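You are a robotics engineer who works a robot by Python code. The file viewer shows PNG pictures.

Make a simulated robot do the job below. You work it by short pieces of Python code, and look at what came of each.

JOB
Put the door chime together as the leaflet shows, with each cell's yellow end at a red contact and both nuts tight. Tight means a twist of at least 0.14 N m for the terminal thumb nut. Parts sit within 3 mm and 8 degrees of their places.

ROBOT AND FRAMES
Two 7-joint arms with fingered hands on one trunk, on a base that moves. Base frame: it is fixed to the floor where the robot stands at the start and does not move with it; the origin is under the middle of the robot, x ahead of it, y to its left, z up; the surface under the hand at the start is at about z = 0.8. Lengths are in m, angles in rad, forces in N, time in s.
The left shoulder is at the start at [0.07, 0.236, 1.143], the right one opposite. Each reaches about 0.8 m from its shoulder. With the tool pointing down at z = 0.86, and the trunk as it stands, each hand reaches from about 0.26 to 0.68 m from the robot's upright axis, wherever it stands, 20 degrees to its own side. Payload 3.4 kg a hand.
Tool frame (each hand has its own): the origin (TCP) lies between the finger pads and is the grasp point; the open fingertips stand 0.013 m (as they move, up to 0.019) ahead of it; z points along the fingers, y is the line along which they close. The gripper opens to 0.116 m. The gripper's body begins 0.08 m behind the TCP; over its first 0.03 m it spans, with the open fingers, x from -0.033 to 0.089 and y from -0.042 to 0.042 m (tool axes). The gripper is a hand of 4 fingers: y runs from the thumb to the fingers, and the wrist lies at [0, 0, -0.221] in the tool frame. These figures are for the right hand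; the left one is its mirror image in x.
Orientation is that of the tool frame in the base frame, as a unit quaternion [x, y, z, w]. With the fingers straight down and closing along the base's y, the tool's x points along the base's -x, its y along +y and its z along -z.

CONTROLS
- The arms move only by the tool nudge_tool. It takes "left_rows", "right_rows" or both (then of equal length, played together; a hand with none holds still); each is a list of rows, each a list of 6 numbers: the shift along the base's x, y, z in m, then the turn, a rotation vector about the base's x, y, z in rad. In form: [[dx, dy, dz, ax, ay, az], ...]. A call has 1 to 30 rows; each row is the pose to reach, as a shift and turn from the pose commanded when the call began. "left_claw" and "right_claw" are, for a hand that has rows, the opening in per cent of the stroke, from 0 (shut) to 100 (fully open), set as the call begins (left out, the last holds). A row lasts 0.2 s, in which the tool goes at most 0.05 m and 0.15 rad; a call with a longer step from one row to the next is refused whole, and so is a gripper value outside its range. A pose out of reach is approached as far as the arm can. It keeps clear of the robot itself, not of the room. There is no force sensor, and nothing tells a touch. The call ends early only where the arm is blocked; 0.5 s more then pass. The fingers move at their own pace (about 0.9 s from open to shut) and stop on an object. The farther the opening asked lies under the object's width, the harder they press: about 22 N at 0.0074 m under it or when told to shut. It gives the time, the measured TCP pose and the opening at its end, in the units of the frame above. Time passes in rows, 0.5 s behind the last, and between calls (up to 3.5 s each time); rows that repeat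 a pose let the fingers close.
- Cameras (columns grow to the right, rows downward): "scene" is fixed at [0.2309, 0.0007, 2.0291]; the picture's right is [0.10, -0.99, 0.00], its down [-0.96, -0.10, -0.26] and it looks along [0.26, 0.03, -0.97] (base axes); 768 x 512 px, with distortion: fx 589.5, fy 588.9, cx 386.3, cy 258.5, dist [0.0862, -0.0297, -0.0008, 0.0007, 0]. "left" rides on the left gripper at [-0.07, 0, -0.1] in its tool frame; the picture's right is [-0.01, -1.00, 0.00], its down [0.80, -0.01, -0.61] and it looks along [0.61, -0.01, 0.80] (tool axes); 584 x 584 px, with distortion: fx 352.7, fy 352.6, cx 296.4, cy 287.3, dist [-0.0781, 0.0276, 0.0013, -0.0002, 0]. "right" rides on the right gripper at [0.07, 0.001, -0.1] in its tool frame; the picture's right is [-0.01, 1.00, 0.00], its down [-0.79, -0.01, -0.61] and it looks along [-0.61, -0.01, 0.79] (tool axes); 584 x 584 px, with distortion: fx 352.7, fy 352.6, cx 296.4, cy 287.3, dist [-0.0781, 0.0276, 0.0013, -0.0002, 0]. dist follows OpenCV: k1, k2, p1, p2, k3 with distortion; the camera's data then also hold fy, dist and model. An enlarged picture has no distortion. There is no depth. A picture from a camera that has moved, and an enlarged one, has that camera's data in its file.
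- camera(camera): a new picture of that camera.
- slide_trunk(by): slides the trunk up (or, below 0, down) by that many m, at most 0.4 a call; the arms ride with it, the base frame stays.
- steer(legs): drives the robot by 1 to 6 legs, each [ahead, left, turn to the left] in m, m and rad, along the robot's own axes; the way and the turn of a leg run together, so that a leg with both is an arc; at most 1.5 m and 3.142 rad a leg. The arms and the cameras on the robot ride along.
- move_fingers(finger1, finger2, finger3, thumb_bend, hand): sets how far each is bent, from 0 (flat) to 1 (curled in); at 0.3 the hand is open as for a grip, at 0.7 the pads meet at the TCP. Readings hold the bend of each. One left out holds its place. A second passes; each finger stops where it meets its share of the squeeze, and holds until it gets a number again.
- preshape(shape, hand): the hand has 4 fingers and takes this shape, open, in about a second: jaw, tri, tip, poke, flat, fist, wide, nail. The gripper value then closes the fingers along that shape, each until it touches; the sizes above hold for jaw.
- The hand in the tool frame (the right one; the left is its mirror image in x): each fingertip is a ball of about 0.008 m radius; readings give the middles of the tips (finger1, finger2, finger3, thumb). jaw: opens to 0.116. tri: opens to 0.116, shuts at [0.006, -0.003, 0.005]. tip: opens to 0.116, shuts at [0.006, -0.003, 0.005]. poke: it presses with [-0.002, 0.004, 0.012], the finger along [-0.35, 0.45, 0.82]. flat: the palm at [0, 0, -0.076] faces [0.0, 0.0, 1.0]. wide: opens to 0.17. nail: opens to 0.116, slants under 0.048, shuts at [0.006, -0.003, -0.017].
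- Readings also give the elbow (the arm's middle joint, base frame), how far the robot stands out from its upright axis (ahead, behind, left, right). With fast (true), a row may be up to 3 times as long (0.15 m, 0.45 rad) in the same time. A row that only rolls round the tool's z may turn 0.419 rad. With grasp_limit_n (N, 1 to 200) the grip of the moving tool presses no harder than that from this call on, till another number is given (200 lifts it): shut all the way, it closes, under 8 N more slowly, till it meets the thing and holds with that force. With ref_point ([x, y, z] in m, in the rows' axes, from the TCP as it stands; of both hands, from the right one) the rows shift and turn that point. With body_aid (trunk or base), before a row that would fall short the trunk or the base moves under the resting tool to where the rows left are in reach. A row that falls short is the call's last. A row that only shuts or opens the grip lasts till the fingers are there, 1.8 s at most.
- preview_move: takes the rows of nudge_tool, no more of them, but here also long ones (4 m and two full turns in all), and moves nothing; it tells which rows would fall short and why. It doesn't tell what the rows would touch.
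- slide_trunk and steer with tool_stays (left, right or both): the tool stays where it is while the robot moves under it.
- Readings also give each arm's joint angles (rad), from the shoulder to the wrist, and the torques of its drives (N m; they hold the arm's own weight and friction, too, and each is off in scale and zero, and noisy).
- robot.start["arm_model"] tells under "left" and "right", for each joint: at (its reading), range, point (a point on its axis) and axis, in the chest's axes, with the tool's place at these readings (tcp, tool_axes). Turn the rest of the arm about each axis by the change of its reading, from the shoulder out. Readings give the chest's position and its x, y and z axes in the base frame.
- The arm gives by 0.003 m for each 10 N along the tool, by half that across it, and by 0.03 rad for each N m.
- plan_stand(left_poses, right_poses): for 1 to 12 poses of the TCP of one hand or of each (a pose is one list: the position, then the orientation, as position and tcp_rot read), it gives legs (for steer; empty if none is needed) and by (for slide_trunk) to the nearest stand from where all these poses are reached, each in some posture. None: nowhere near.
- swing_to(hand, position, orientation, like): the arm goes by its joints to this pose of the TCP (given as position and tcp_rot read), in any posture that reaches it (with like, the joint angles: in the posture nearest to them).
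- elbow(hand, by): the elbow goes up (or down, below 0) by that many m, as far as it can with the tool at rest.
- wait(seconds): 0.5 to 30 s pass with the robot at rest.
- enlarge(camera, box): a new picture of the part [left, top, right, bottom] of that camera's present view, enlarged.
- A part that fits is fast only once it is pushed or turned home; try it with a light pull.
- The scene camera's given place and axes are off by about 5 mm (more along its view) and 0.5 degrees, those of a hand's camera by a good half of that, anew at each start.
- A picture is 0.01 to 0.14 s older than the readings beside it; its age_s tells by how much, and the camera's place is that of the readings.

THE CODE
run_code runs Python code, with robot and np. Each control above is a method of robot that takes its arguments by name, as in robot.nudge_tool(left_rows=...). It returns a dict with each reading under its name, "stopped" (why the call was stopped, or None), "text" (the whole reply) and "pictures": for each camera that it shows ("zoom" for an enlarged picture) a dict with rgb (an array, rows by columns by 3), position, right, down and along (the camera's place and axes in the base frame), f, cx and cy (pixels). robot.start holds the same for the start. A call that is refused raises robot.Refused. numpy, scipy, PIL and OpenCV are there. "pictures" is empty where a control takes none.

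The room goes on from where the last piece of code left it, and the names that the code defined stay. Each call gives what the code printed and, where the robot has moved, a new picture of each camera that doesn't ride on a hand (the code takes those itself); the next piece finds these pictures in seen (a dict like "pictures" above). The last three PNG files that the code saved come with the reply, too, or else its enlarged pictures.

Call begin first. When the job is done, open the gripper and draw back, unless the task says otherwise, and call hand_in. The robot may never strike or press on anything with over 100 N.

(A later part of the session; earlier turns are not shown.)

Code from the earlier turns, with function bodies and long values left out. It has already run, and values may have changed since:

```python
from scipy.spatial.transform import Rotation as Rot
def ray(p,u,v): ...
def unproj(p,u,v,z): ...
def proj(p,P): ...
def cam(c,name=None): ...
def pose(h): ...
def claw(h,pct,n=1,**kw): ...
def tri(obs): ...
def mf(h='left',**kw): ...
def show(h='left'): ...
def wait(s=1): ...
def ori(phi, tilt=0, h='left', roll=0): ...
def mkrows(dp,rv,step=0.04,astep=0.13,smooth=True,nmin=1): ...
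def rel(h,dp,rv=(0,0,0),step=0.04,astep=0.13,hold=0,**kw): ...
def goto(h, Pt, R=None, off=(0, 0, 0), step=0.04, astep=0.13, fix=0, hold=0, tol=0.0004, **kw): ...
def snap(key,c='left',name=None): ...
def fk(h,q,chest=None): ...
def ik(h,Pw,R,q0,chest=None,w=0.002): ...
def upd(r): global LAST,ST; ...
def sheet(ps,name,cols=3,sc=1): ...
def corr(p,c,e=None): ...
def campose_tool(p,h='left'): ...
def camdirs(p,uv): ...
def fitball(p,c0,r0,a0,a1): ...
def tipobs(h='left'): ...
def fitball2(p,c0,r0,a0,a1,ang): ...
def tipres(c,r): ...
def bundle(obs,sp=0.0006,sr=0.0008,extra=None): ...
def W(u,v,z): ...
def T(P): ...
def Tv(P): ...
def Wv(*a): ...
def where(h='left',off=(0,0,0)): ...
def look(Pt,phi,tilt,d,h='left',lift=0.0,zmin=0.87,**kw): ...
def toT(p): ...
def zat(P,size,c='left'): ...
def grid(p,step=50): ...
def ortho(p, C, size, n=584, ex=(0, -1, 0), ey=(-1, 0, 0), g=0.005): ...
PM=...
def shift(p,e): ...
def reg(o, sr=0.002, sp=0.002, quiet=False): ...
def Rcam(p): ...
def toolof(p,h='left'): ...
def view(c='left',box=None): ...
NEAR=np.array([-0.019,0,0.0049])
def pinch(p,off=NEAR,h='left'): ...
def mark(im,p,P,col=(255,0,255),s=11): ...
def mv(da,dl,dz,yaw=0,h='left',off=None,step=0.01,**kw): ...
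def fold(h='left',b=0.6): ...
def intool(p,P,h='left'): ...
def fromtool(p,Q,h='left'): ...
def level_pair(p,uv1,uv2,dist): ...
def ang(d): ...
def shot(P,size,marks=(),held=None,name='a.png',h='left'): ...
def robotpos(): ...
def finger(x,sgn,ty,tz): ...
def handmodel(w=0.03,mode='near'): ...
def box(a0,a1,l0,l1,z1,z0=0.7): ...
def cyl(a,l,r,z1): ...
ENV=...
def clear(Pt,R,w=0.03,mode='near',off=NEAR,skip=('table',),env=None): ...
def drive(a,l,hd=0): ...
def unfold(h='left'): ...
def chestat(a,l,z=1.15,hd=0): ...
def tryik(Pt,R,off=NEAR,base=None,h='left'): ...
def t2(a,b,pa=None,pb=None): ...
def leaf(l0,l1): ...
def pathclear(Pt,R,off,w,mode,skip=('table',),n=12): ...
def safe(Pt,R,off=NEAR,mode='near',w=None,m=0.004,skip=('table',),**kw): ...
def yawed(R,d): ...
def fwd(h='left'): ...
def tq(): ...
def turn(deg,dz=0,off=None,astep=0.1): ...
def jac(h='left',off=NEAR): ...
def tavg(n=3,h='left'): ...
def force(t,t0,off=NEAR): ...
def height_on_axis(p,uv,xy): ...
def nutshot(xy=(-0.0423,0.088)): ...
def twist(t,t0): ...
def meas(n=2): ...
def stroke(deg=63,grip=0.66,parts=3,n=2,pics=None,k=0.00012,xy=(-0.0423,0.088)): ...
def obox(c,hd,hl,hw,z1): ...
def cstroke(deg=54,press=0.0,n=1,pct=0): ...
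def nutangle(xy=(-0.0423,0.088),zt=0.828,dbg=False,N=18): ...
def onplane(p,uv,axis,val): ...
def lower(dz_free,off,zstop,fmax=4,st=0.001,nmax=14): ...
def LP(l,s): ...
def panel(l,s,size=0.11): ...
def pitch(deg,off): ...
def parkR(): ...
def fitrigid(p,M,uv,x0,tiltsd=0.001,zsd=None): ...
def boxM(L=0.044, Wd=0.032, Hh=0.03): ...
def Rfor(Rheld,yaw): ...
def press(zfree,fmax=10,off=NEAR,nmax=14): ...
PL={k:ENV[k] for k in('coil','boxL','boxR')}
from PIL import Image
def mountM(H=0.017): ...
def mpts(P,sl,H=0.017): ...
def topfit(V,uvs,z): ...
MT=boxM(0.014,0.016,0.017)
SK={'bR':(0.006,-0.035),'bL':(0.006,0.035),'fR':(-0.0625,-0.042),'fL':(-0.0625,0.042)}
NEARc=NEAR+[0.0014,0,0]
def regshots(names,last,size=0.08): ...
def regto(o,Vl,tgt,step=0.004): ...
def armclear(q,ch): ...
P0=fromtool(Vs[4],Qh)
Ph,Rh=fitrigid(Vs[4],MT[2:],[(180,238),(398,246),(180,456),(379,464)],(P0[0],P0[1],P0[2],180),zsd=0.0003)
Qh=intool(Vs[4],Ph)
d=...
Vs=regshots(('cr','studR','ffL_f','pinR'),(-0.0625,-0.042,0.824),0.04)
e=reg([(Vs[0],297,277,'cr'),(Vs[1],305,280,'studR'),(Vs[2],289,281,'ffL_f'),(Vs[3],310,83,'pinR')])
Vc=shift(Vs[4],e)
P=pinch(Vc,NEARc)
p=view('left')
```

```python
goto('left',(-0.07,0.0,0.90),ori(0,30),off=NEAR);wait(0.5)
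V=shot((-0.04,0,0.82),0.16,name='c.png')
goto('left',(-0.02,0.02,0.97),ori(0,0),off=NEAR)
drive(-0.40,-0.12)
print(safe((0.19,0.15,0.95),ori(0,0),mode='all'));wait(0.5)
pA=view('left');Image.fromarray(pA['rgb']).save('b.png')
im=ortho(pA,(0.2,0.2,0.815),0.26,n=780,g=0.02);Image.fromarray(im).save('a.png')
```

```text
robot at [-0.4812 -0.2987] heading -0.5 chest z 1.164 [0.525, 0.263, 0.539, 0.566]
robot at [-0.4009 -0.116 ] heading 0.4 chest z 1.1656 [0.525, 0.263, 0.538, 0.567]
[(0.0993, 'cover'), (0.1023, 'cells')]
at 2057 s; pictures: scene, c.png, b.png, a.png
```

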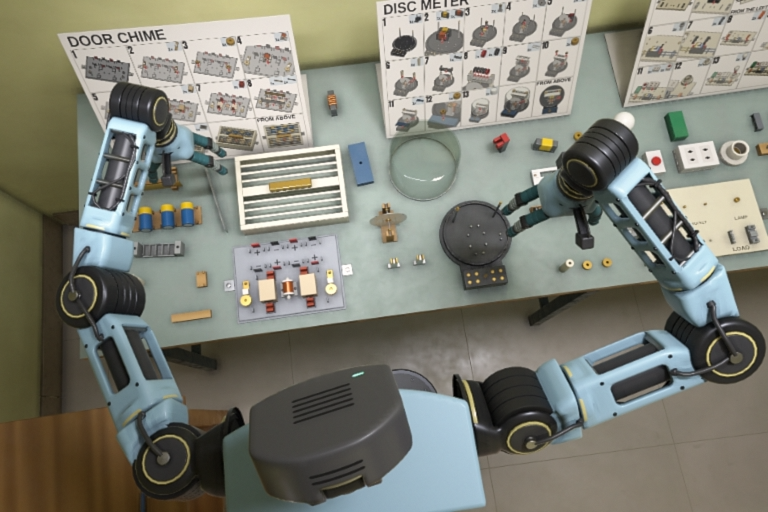

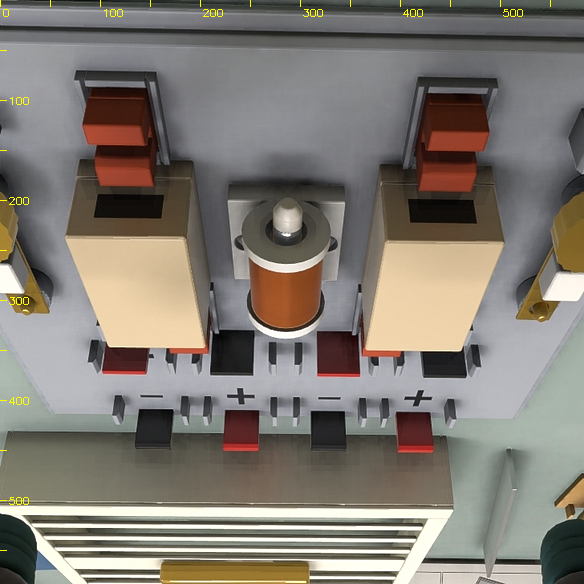

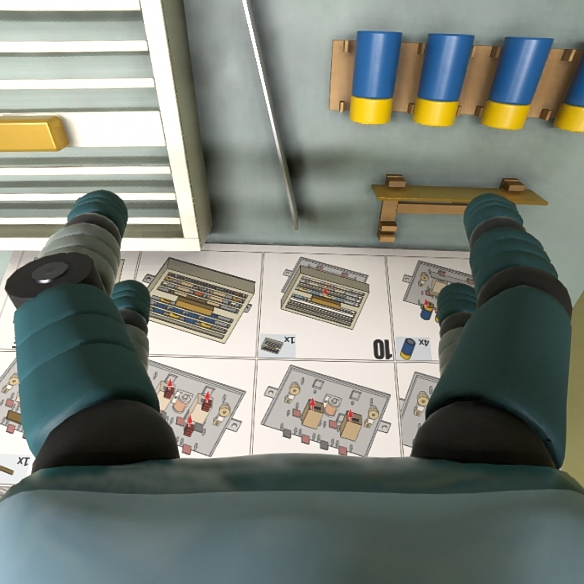

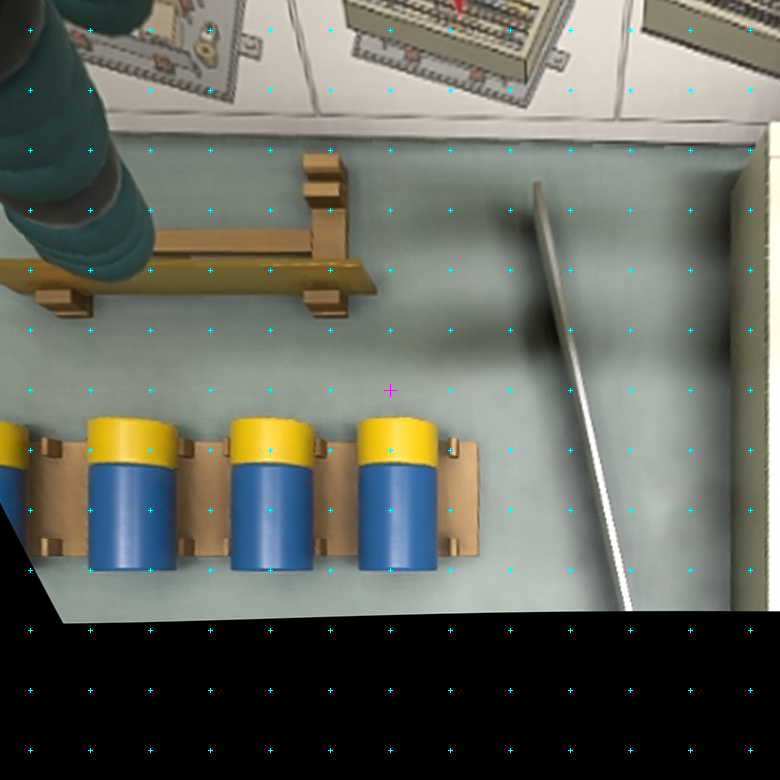

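```python
A1=shot((0.262,0.15,0.812),0.05,name=None);A2=shot((0.236,0.215,0.818),0.05,name=None);A3=shot((0.236,0.33,0.818),0.05,name=None)
print(safe((0.16,0.27,0.93),ori(0,10),mode='all'));wait(0.5)
B1=shot((0.262,0.15,0.812),0.05,name=None);B2=shot((0.236,0.215,0.818),0.05,name=None);B3=shot((0.236,0.33,0.818),0.05,name=None)
B4=shot((0.125,0.12,0.812),0.05,name='b.png')
sheet([x['im'] for x in (A1,A2,A3,B1,B2,B3)],'a.png',3)
pB=view('left');Image.fromarray(pB['rgb']).save('c.png')
```

```text
[(0.0823, 'cells'), (0.1002, 'greypart')]
at 2059 s; pictures: scene, b.png, a.png, c.png
```

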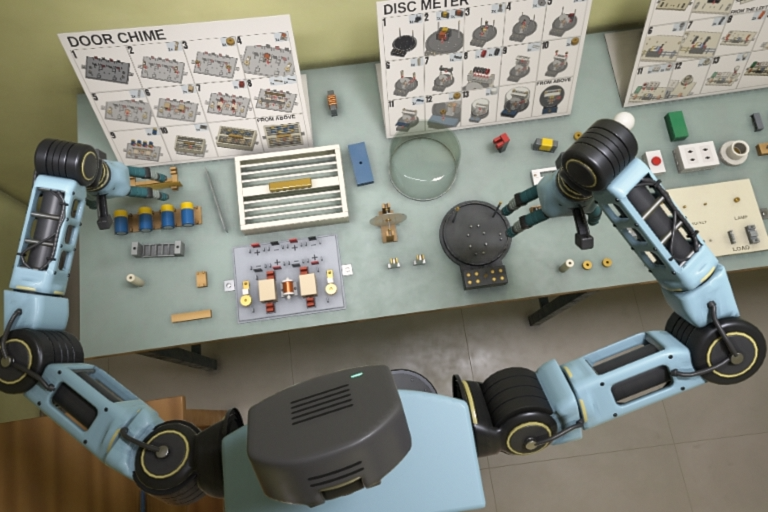

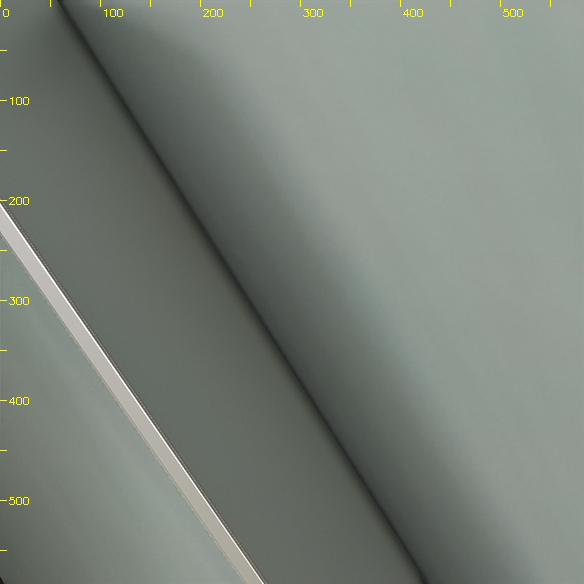

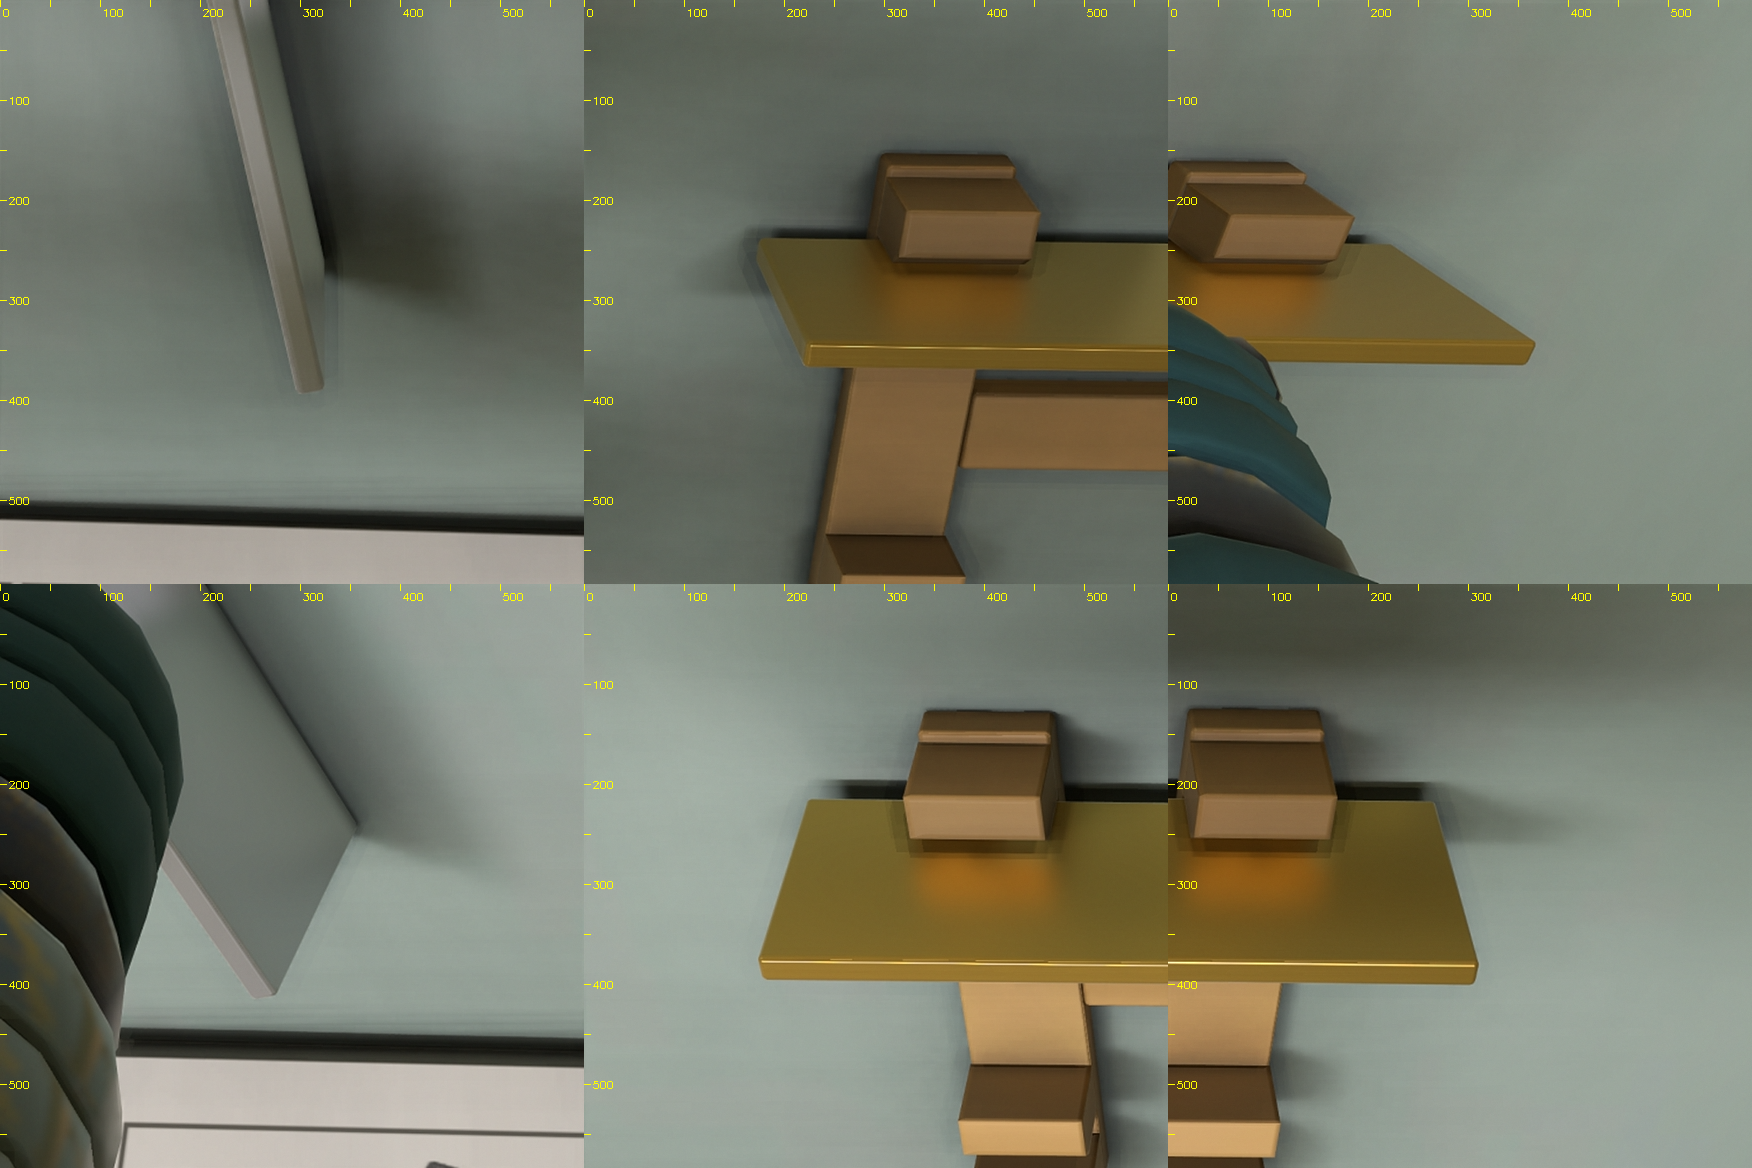

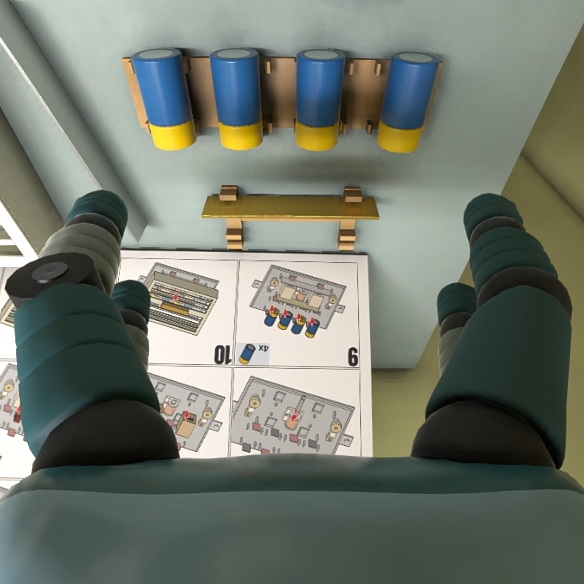

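```python
for nm,o in (('br R front top',[(A2,224,345),(B2,176,377)]),('br R rear top',[(A2,221,366),(B2,179,395)]),('br R front bot',[(A2,175,239),(B2,224,215)]),
 ('br L front top',[(A3,368,343),(B3,310,381)]),('br L rear top',[(A3,358,365),(B3,307,400)]),('br L front bot',[(A3,222,244),(B3,266,217)]),
 ('st far top R',[(A1,297,392),(B1,251,413)]),('st far top L',[(A1,324,390),(B1,277,411)]),('st far bot L',[(A1,326,260),(B1,358,243)]),
 ('rack post top',[(A2,322,210),(B2,320,212)]),('rack base',[(A2,294,153),(B2,340,127)])):
    print(nm,tri(o))
```

```text
br R front top (array([0.2356, 0.2068, 0.8308]), [0.0, 0.0])
br R rear top (array([0.2374, 0.2068, 0.8309]), [0.0, 0.0])
br R front bot (array([0.2355, 0.2067, 0.8062]), [0.0001, 0.0001])
br L front top (array([0.2354, 0.3298, 0.8309]), [0.0001, 0.0001])
br L rear top (array([0.2376, 0.33  , 0.8306]), [0.0, 0.0])
br L front bot (array([0.2355, 0.3299, 0.8061]), [0.0, 0.0])
st far top R (array([0.2637, 0.1504, 0.827 ]), [0.0001, 0.0001])
st far top L (array([0.2635, 0.1527, 0.8269]), [0.0001, 0.0001])
st far bot L (array([0.2632, 0.1529, 0.803 ]), [0.0, 0.0])
rack post top (array([0.2295, 0.2176, 0.8147]), [0.0, 0.0])
rack base (array([0.2289, 0.2176, 0.8018]), [0.0, 0.0])
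at 2059 s; pictures: none, as the robot has not moved
```

```python
MID=np.array([0,0,0.0049])
def cyla(a0,a1,l,z,r):
    def f(P):
        q=np.c_[np.maximum(a0-P[:,0],P[:,0]-a1),np.hypot(P[:,1]-l,P[:,2]-z)-r]
        return np.linalg.norm(np.maximum(q,0),axis=1)+np.minimum(q.max(1),0)
    return f
PL['coil']=cyla(-0.0445,-0.012,0,0.8285,0.0132);PL['plunger']=cyla(-0.053,-0.0035,0,0.8285,0.0045)
for k,(a,l) in SK.items(): PL['m'+k]=box(a-0.008,a+0.008,l-0.007,l+0.007,0.8246)
for zp in (0.8316,0.834,0.836,0.838,0.84,0.842):
    print(zp,[clear((0.006,0,zp),ori(90,0),w,'all',MID,skip=('plate',),env=PL)[:3] for w in (0.0025,0.008)])
Rb=ori(90,0)
print(clear((0.2365,0.2683,0.823),Rb,0.02,'all',MID,skip=('table','brass'))[:4]);tryik((0.2365,0.2683,0.823),Rb,MID)
```

```text
0.8316 [[(-0.0015, 'cf1'), (-0.0015, 'cf2'), (-0.0008, 'boxL')], [(-0.0033, 'cf1'), (-0.0033, 'cf2'), (-0.0008, 'boxL')]]
0.834 [[(-0.0008, 'boxL'), (-0.0008, 'boxR'), (0.0002, 'cf1')], [(-0.001, 'cf1'), (-0.001, 'cf2'), (-0.0008, 'boxL')]]
0.836 [[(-0.0004, 'boxL'), (-0.0004, 'boxR'), (0.0019, 'cf1')], [(-0.0006, 'boxL'), (-0.0006, 'boxR'), (0.0009, 'cf1')]]
0.838 [[(0.0001, 'boxL'), (0.0001, 'boxR'), (0.0037, 'cf1')], [(-0.0006, 'boxL'), (-0.0006, 'boxR'), (0.0026, 'coil')]]
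0.84 [[(0.0003, 'boxL'), (0.0003, 'boxR'), (0.0052, 'coil')], [(-0.0003, 'boxL'), (-0.0003, 'boxR'), (0.0034, 'coil')]]
0.842 [[(0.001, 'boxL'), (0.001, 'boxR'), (0.006, 'coil')], [(0.0004, 'boxL'), (0.0004, 'boxR'), (0.0043, 'coil')]]
[(-0.0067, 'rack'), (-0.0008, 'cells'), (0.0294, 'leafC'), (0.0705, 'greypart')]
[ 1.3846  0.3481 -1.7589  0.2006  1.7822 -1.3176 -0.1588] 0.0165 elbow [-0.0722  0.1883  1.1125]
at 2059 s; pictures: none, as the robot has not moved
```

```python
ENV['cells']=box(0.139,0.195,0.185,0.36,0.834)
rk=[box(0.226,0.281,0.214,0.229,0.815),box(0.226,0.281,0.307,0.322,0.815),box(0.248,0.257,0.22,0.31,0.805)]
ENV['rack']=lambda P:np.min([f(P) for f in rk],0)
print(clear((0.2365,0.2683,0.823),Rb,0.016,'all',MID,skip=('table','brass'))[:4])
goto('left',(0.10,0.2,0.95),ori(60,0),off=MID,left_claw=16)
drive(-0.32,-0.05)
print(safe((0.2365,0.2683,0.93),Rb,off=MID,mode='all'));print(safe((0.2365,0.2683,0.865),Rb,off=MID,mode='all',step=0.015));wait(0.5);where('left',MID);show()
p=view('left');Image.fromarray(p['rgb']).save('b.png')
C1=shot((0.2365,0.21,0.82),0.04,name=None,marks=[(0.2365,0.2068,0.828)]);C2=shot((0.2365,0.33,0.825),0.04,name=None,marks=[(0.2365,0.33,0.828)]);C3=shot((0.2365,0.26,0.84),0.08,name=None,held=MID)
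sheet([x['im'] for x in (C1,C2,C3)],'a.png',3)
```

```text
[(0.0077, 'cells'), (0.0103, 'rack'), (0.0303, 'leafC'), (0.0714, 'greypart')]
robot at [-0.4009 -0.116 ] heading 0.4 chest z 1.1627 [0.563, 0.263, 0.526, 0.566]
robot at [-0.317  -0.0479] heading -0.1 chest z 1.1615 [0.563, 0.263, 0.526, 0.566]
[(0.0828, 'leafC'), (0.0914, 'cells')]
[(0.0295, 'brass'), (0.0318, 'cells')]
left pt [0.2374 0.266  0.8631] phi 90.1 tilt 0.3 roll 0.0 q [1.154, 0.81, -1.14, 1.299, 1.258, -1.606, 0.426] w 0.019
jaw 0.019 [0.64, 0.63, 0.63, 0.63] [[-0.0189, 0.017, 0.0049], [0.0187, 0.0184, 0.0043], [0.019, -0.0179, 0.0052], [-0.0193, -0.0183, 0.0048]]
held [0.2374 0.2661 0.8629]
at 2067 s; pictures: scene, b.png, a.png
```

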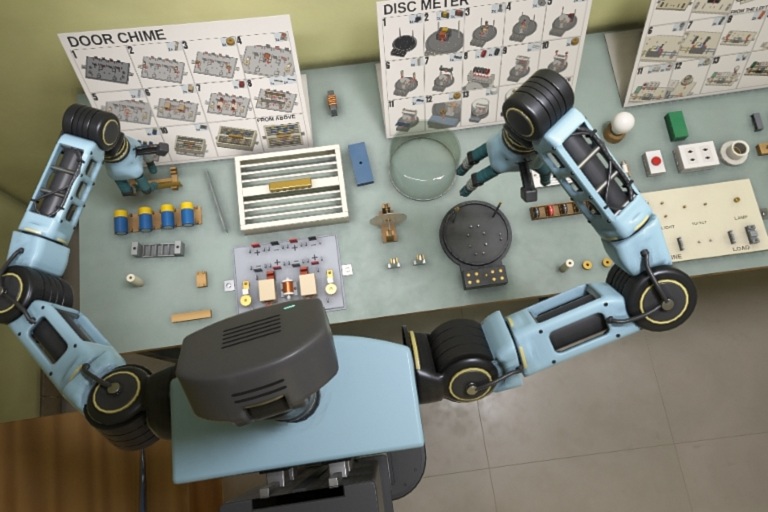

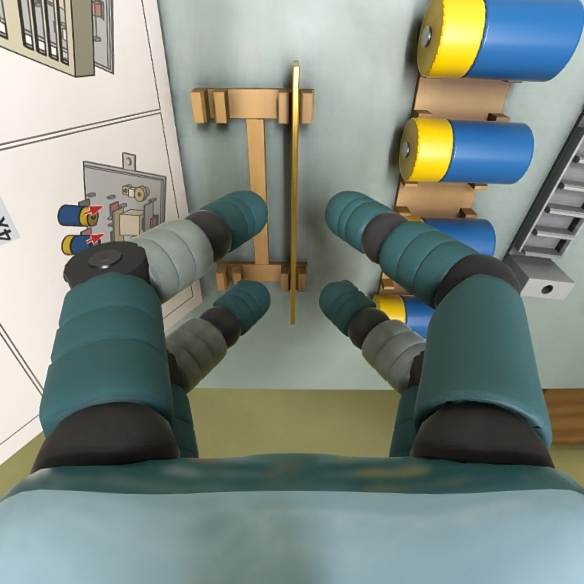

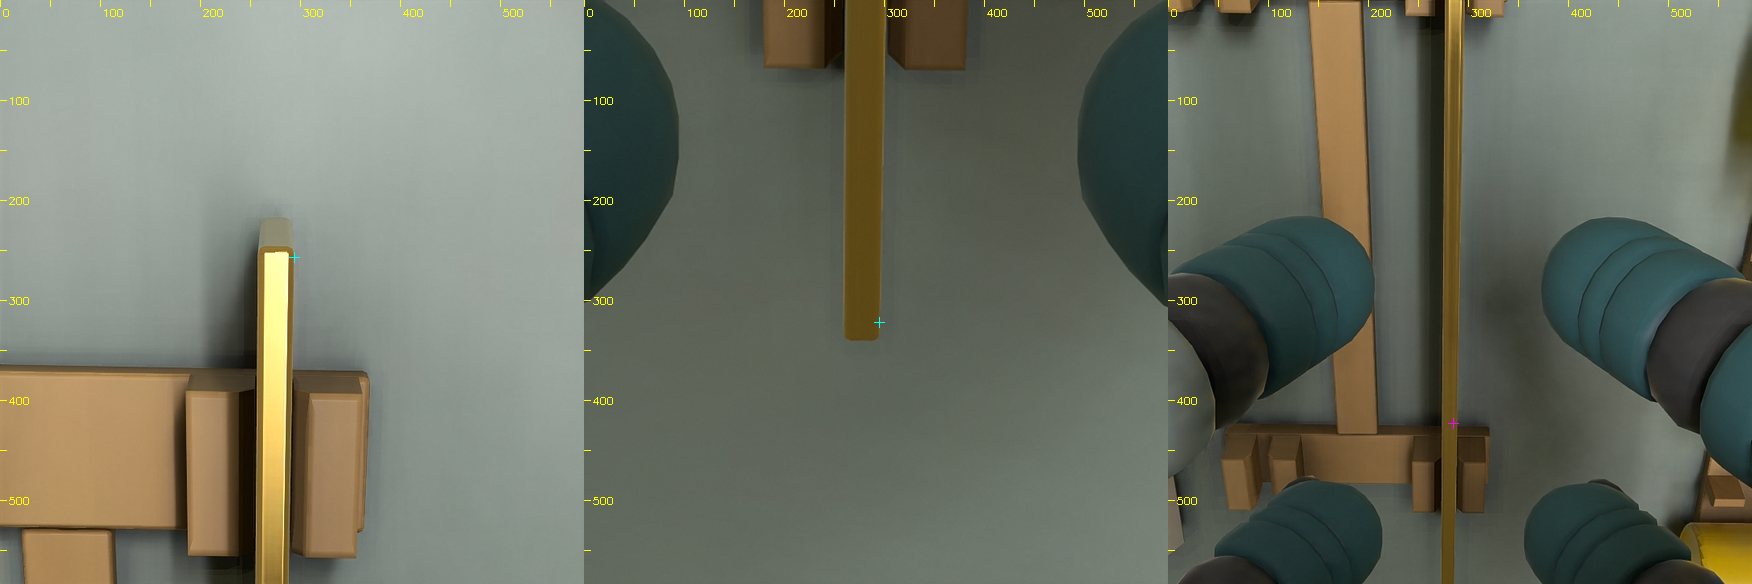

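```python
for z in (0.827,0.828,0.829,0.830):
    E1=unproj(C1,276,246,z);E2=unproj(C2,278,340,z);print(z,E1,E2,np.linalg.norm(E2-E1),np.degrees(np.arctan2(*(E2-E1)[1::-1])), 'thick',np.linalg.norm(unproj(C1,258,300,z)-unproj(C1,293,300,z)))
E1=unproj(C1,276,246,0.8285);E2=unproj(C2,278,340,0.8285)
d=(E1+E2)/2+[0,0,0.008]-pinch(C3,MID);print(d)
mv(d[0],d[1],0,off=MID,step=0.004);mv(0,0,d[2],off=MID,step=0.008);wait(0.5)
C1=shot(E1,0.04,name=None,marks=[E1]);C2=shot(E2,0.04,name=None,marks=[E2]);C3=shot((E1+E2)/2,0.07,name=None,held=MID)
sheet([x['im'] for x in (C1,C2,C3)],'a.png',3)
```

```text
0.827 [0.2377 0.2062 0.827 ] [0.2376 0.3326 0.827 ] 0.12641140242159357 90.04490225340919 thick 0.0024701958191485447
0.828 [0.2377 0.2062 0.828 ] [0.2376 0.3317 0.828 ] 0.12554061802088992 90.04490225340919 thick 0.002453179885895774
0.829 [0.2377 0.2061 0.829 ] [0.2376 0.3307 0.829 ] 0.12466983362018619 90.04490225340919 thick 0.0024361639526429757
0.83 [0.2377 0.206  0.83  ] [0.2376 0.3298 0.83  ] 0.12379904921948245 90.04490225340918 thick 0.0024191480193901486
[ 0.0003  0.0026 -0.0264]
held [0.2353 0.2709 0.837 ]
at 2069 s; pictures: scene, a.png
```

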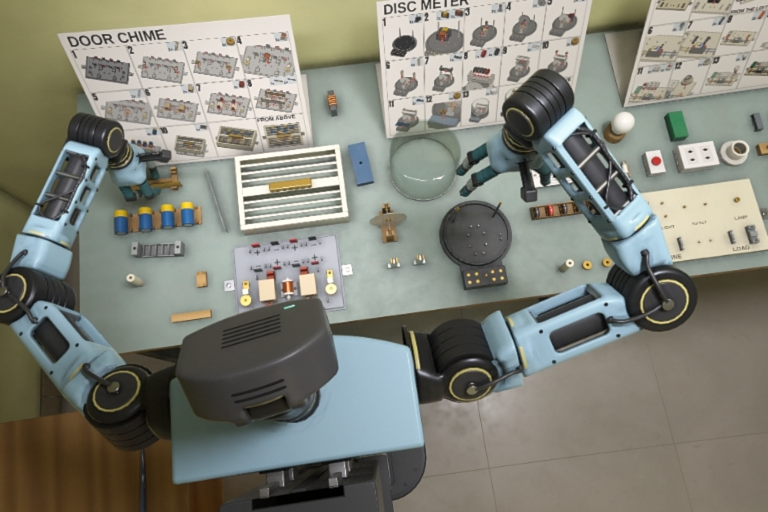

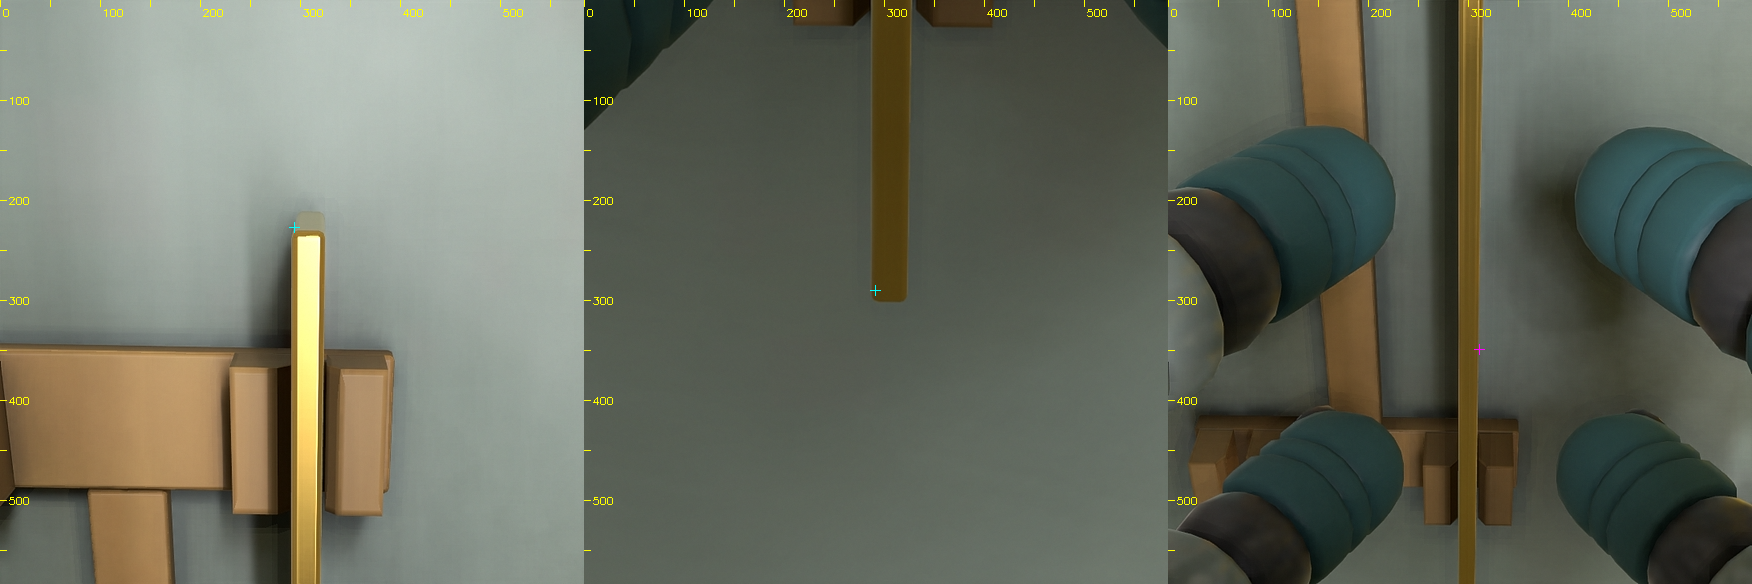

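```python
def barends(C1,uv1,C2,uv2,L):
    from scipy.optimize import brentq
    z=brentq(lambda z:np.linalg.norm(unproj(C1,*uv1,z)-unproj(C2,*uv2,z))-L,C1['position'][2]-0.3,C1['position'][2]-0.03)
    E1=unproj(C1,*uv1,z);E2=unproj(C2,*uv2,z);print('ends',E1,E2,'mid',(E1+E2)/2,'dir %.2f'%np.degrees(np.arctan2(*(E2-E1)[1::-1])));return E1,E2
E1,E2=barends(C1,(308,231),C2,(305,301),0.124)
MIDc=MID+[0,-0.0004,0]
d=(E1+E2)/2+[0,0,-0.0045]-pinch(C3,MIDc);print(d)
mv(d[0],d[1],0,off=MID,step=0.004);mv(0,0,d[2],off=MID,step=0.004);claw('left',10,2);wait(0.5);show()
C1=shot(E1,0.04,name=None,marks=[E1]);C2=shot(E2,0.04,name=None,marks=[E2]);C3=shot((E1+E2)/2,0.07,name=None,held=MID)
sheet([x['im'] for x in (C1,C2,C3)],'a.png',3)
```

```text
ends [0.2367 0.2062 0.8304] [0.2367 0.3302 0.8304] mid [0.2367 0.2682 0.8304] dir 90.00
[ 0.0018 -0.0026 -0.0111]
jaw 0.0118 [0.66, 0.66, 0.66, 0.66] [[-0.0189, 0.0138, 0.0039], [0.0193, 0.0145, 0.0041], [0.0193, -0.0143, 0.0044], [-0.0194, -0.0147, 0.0054]]
held [0.2394 0.2691 0.8256]
at 2073 s; pictures: scene, a.png
```

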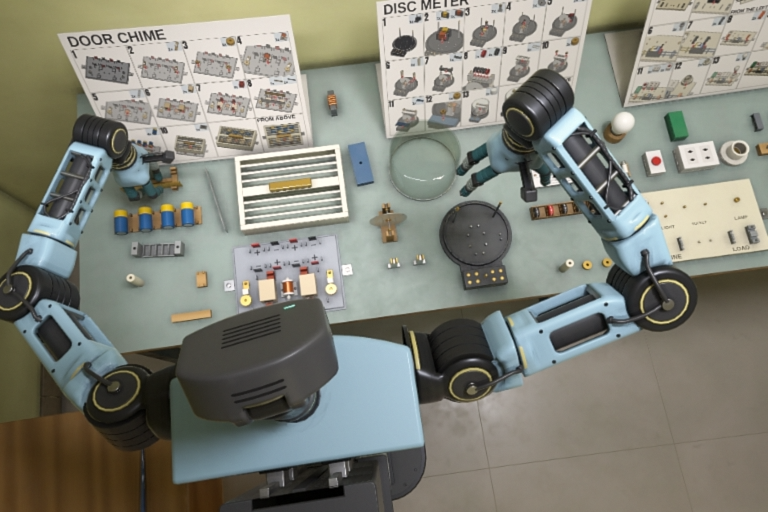

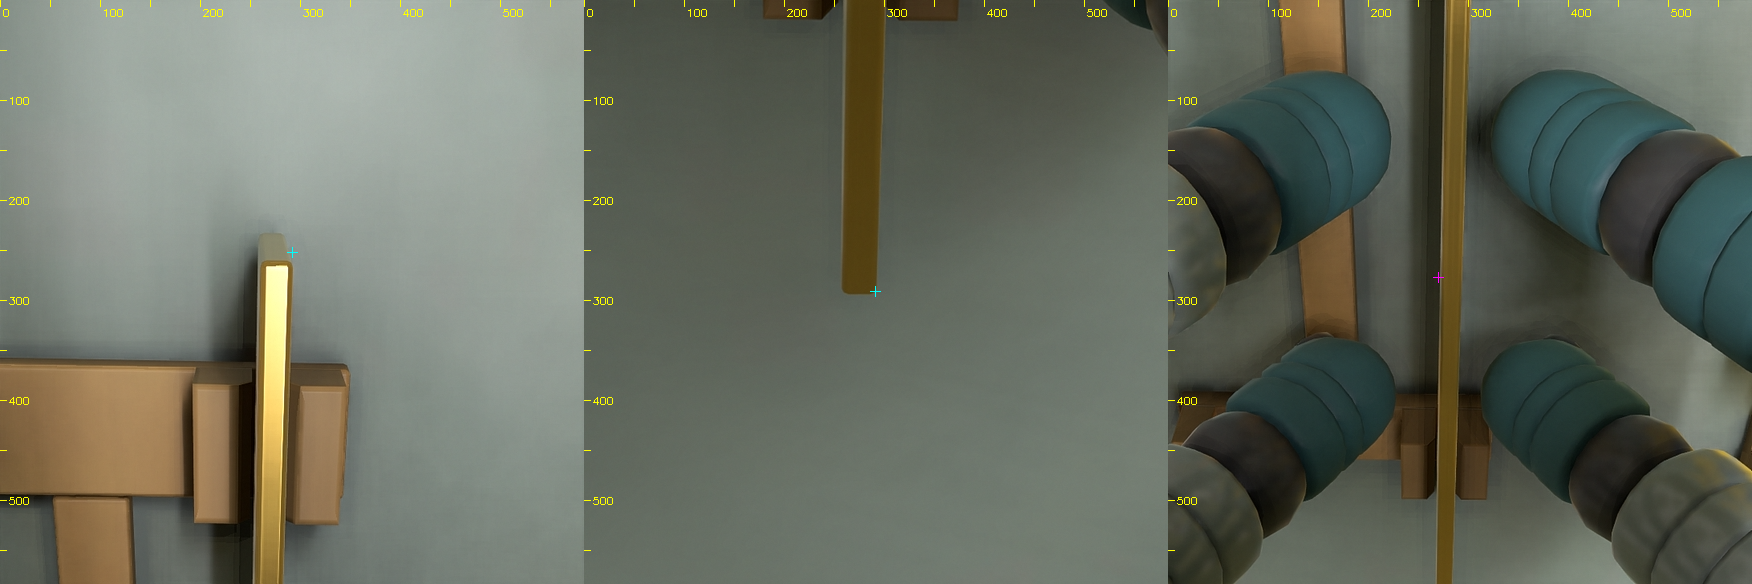

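```python
E1,E2=barends(C1,(276,261),C2,(275,294),0.124)
d=(E1+E2)/2+[0,0,-0.005]-pinch(C3,MIDc);print(d)
mv(-0.0011,d[1]*0.7,d[2],off=MID,step=0.004);wait(0.5)
C0=shot((E1+E2)/2,0.07,name=None,held=MID)
claw('left',0,5,grasp_limit_n=14);wait(0.5);show()
C3=shot((E1+E2)/2,0.07,name=None,held=MID)
Q1,Q2=intool(C3,E1),intool(C3,E2)
mv(0,0,0.015,off=MID,step=0.003);wait(0.5)
C4=shot(fromtool(view(),MID),0.07,name=None,held=MID);show()
sheet([x['im'] for x in (C0,C3,C4)],'a.png',3)
```

```text
ends [0.2378 0.2069 0.8302] [0.2377 0.3309 0.8302] mid [0.2378 0.2689 0.8302] dir 90.03
[-0.0013 -0.0003 -0.0004]
held [0.238  0.269  0.8251]
jaw 0.0 [0.71, 0.71, 0.71, 0.7] [[-0.019, 0.0063, 0.0042], [0.0183, 0.0067, 0.0042], [0.0192, -0.0061, 0.0046], [-0.0186, -0.0056, 0.004]]
held [0.2379 0.269  0.8249]
held [0.2374 0.2689 0.8412]
jaw 0.0 [0.71, 0.71, 0.71, 0.7] [[-0.019, 0.0063, 0.0042], [0.0183, 0.0067, 0.0042], [0.0192, -0.0061, 0.0046], [-0.0186, -0.0056, 0.004]]
at 2078 s; pictures: scene, a.png
```

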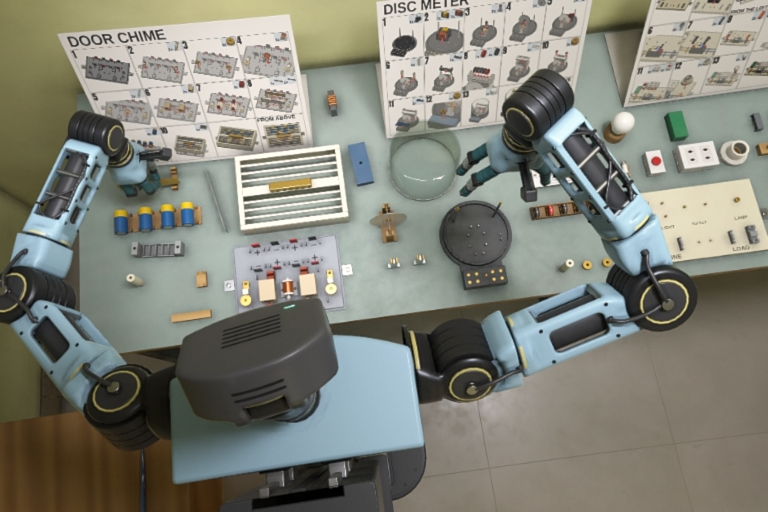

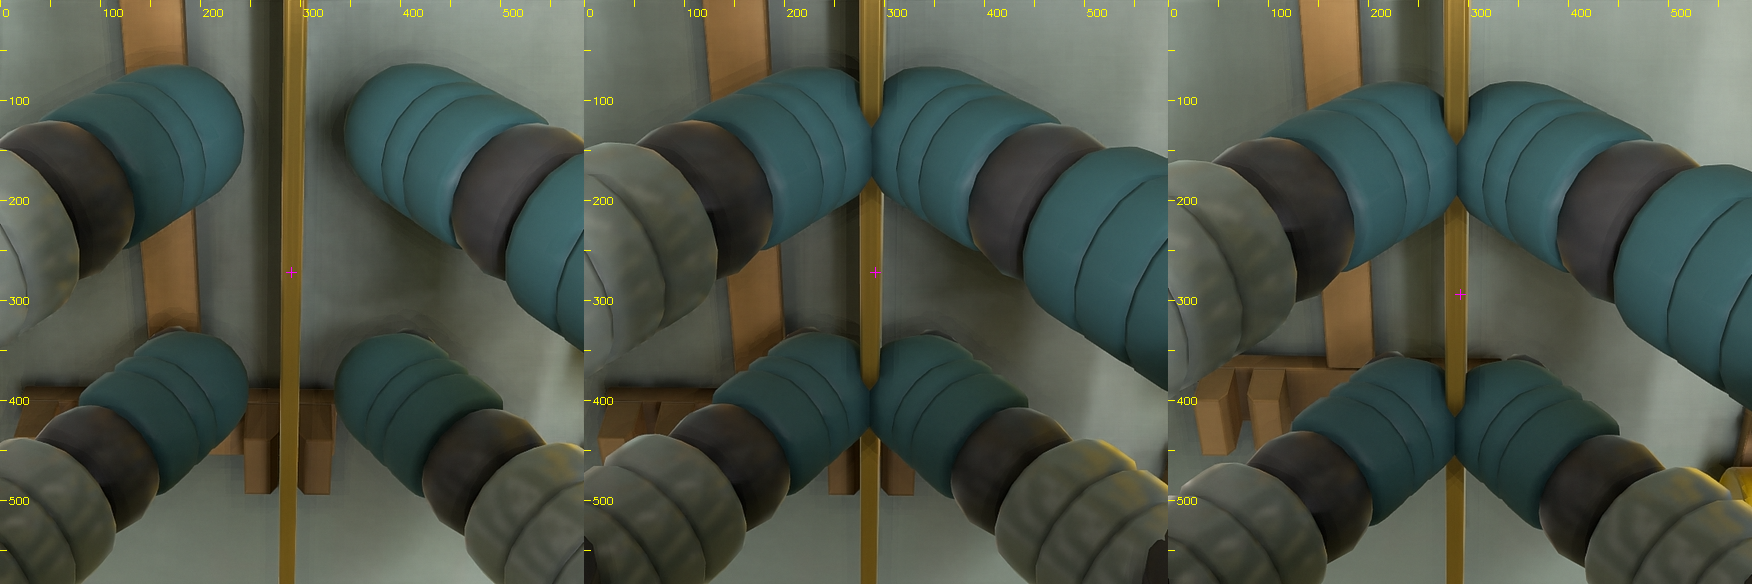

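```python
mv(0,0,0.05,off=MID,step=0.01);wait(0.5)
p=view('left');Image.fromarray(p['rgb']).save('b.png')
C1=shot(fromtool(p,Q1),0.04,name=None,held=np.array([Q1,Q1+[0,0,0.024]]));C2=shot(fromtool(p,Q2),0.04,name=None,held=Q2)
sheet([x['im'] for x in (C1,C2)],'a.png',2);print(Q1,Q2)
```

```text
held [[0.2389 0.206  0.8952]
 [0.2389 0.2062 0.8712]]
held [0.2388 0.33   0.8954]
[-0.0622 -0.0001 -0.0007] [ 0.0618 -0.0001 -0.    ]
at 2080 s; pictures: scene, b.png, a.png
```

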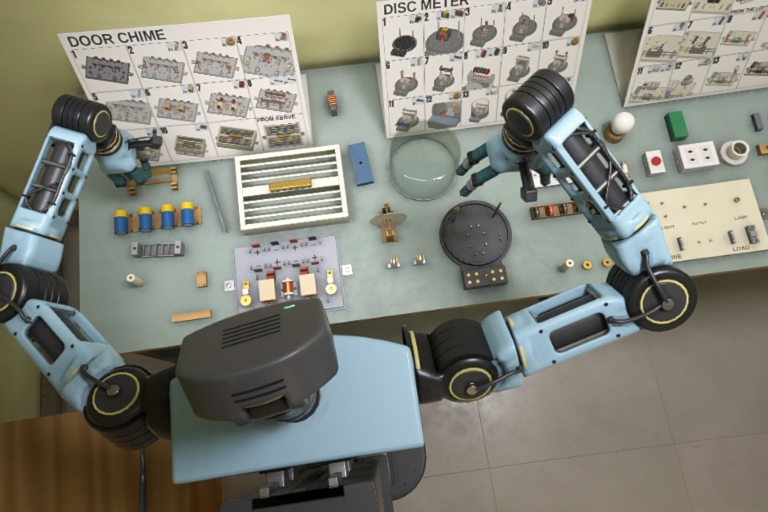

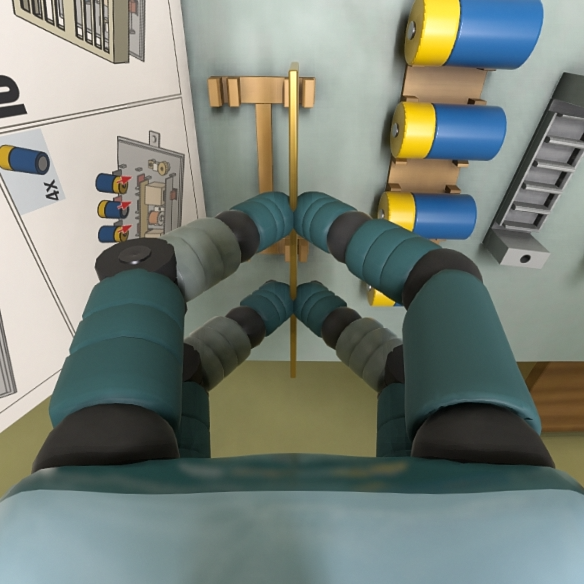

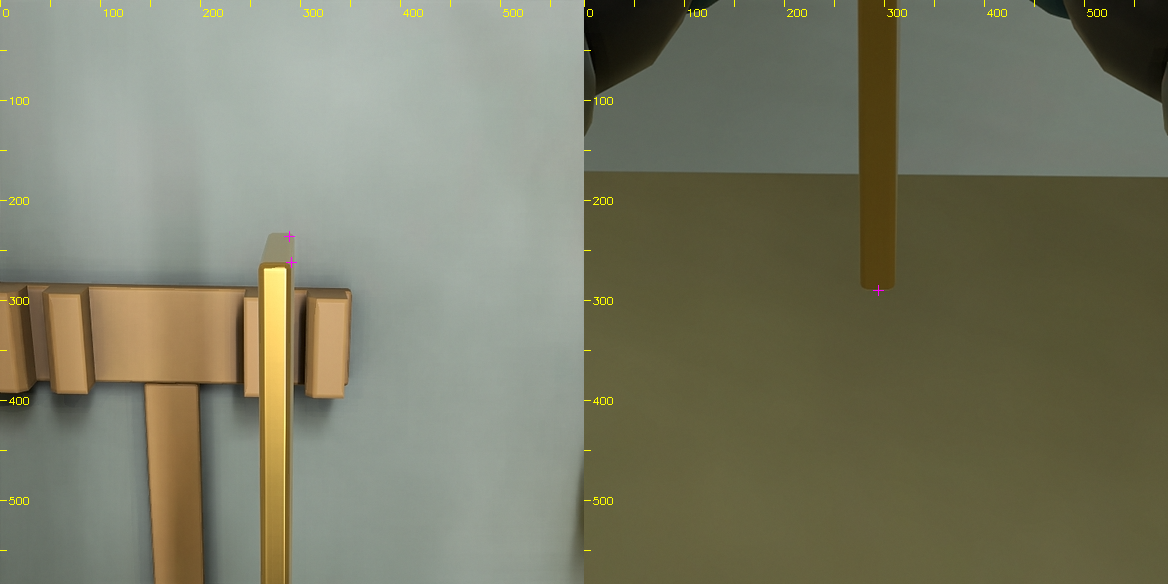

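```python
def toolpt(V,u,v,zt_):
    o,w=ray(V,u,v);Pt,R=toolof(V);o=R.inv().apply(o-Pt);w=R.inv().apply(w);return o+w*(zt_-o[2])/w[2]
Q1=toolpt(C1,275,263,-0.0007);Q1b=toolpt(C1,282,233,0.0233);Q2=toolpt(C2,294,290,0.0);print(Q1,Q1b,Q2)
def barpose(Q1,Q1b,Q2):
    x=(Q2-Q1)/np.linalg.norm(Q2-Q1);dn=np.array([0,Q1b[1]-Q1[1],Q1b[2]-Q1[2]]);dn-=x*(dn@x);dn/=np.linalg.norm(dn)
    return (Q1+Q2)/2+dn*0.024,Rot.from_matrix(np.array([x,np.cross(-dn,x),-dn]).T)
Qh,Rheld=barpose(Q1,Q1b,Q2);print(Qh,np.degrees((Rot.from_euler('x',np.pi)*Rheld).as_rotvec()))
del ENV['brass']
goto('left',(0.14,0.24,0.96),Rb,off=MID,step=0.02)
drive(-0.45,-0.06);drive(-0.47,-0.28)
Rm0=Rfor(Rheld,90)
goto('left',(0.006,0,0.90),Rm0,off=Qh,step=0.02);goto('left',(0.006,0,0.85),Rm0,off=Qh,step=0.01,fix=1);wait(0.5);where('left',Qh)
p=view('left');Image.fromarray(p['rgb']).save('b.png')
Vs=[shot(PM[n],0.035,marks=[n],name=None) for n in ('P4','studR','pinR','cr')]
Vs+=[shot(fromtool(p,Q1),0.05,name=None,held=np.array([Q1,Q1b])),shot(fromtool(p,Q2),0.05,name=None,held=Q2)]
sheet([v['im'] for v in Vs],'a.png',3)
```

```text
[-0.0621  0.001  -0.0007] [-0.0624  0.0005  0.0233] [ 0.0618 -0.0001  0.    ]
[-0.0003 -0.0001  0.0236] [1.2227 0.3292 0.5135]
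robot at [-0.317  -0.0479] heading -0.1 chest z 1.1623 [0.509, 0.263, 0.539, 0.566]
robot at [-0.4531 -0.0624] heading 0.1 chest z 1.1627 [0.508, 0.263, 0.538, 0.566]
robot at [-0.4531 -0.0624] heading 0.1 chest z 1.1627 [0.508, 0.263, 0.538, 0.566]
robot at [-0.4702 -0.2769] heading 0.1 chest z 1.1628 [0.51, 0.263, 0.539, 0.566]
left pt [0.0067 0.0008 0.8511] phi 89.4 tilt 0.4 roll 1.3 q [1.056, 1.014, -1.136, 1.78, 1.292, -1.6, 0.695] w 0.0
held [[ 0.0066 -0.0608  0.8744]
 [ 0.0066 -0.0609  0.8504]]
held [0.0066 0.0631 0.8746]
at 2090 s; pictures: scene, b.png, a.png
```

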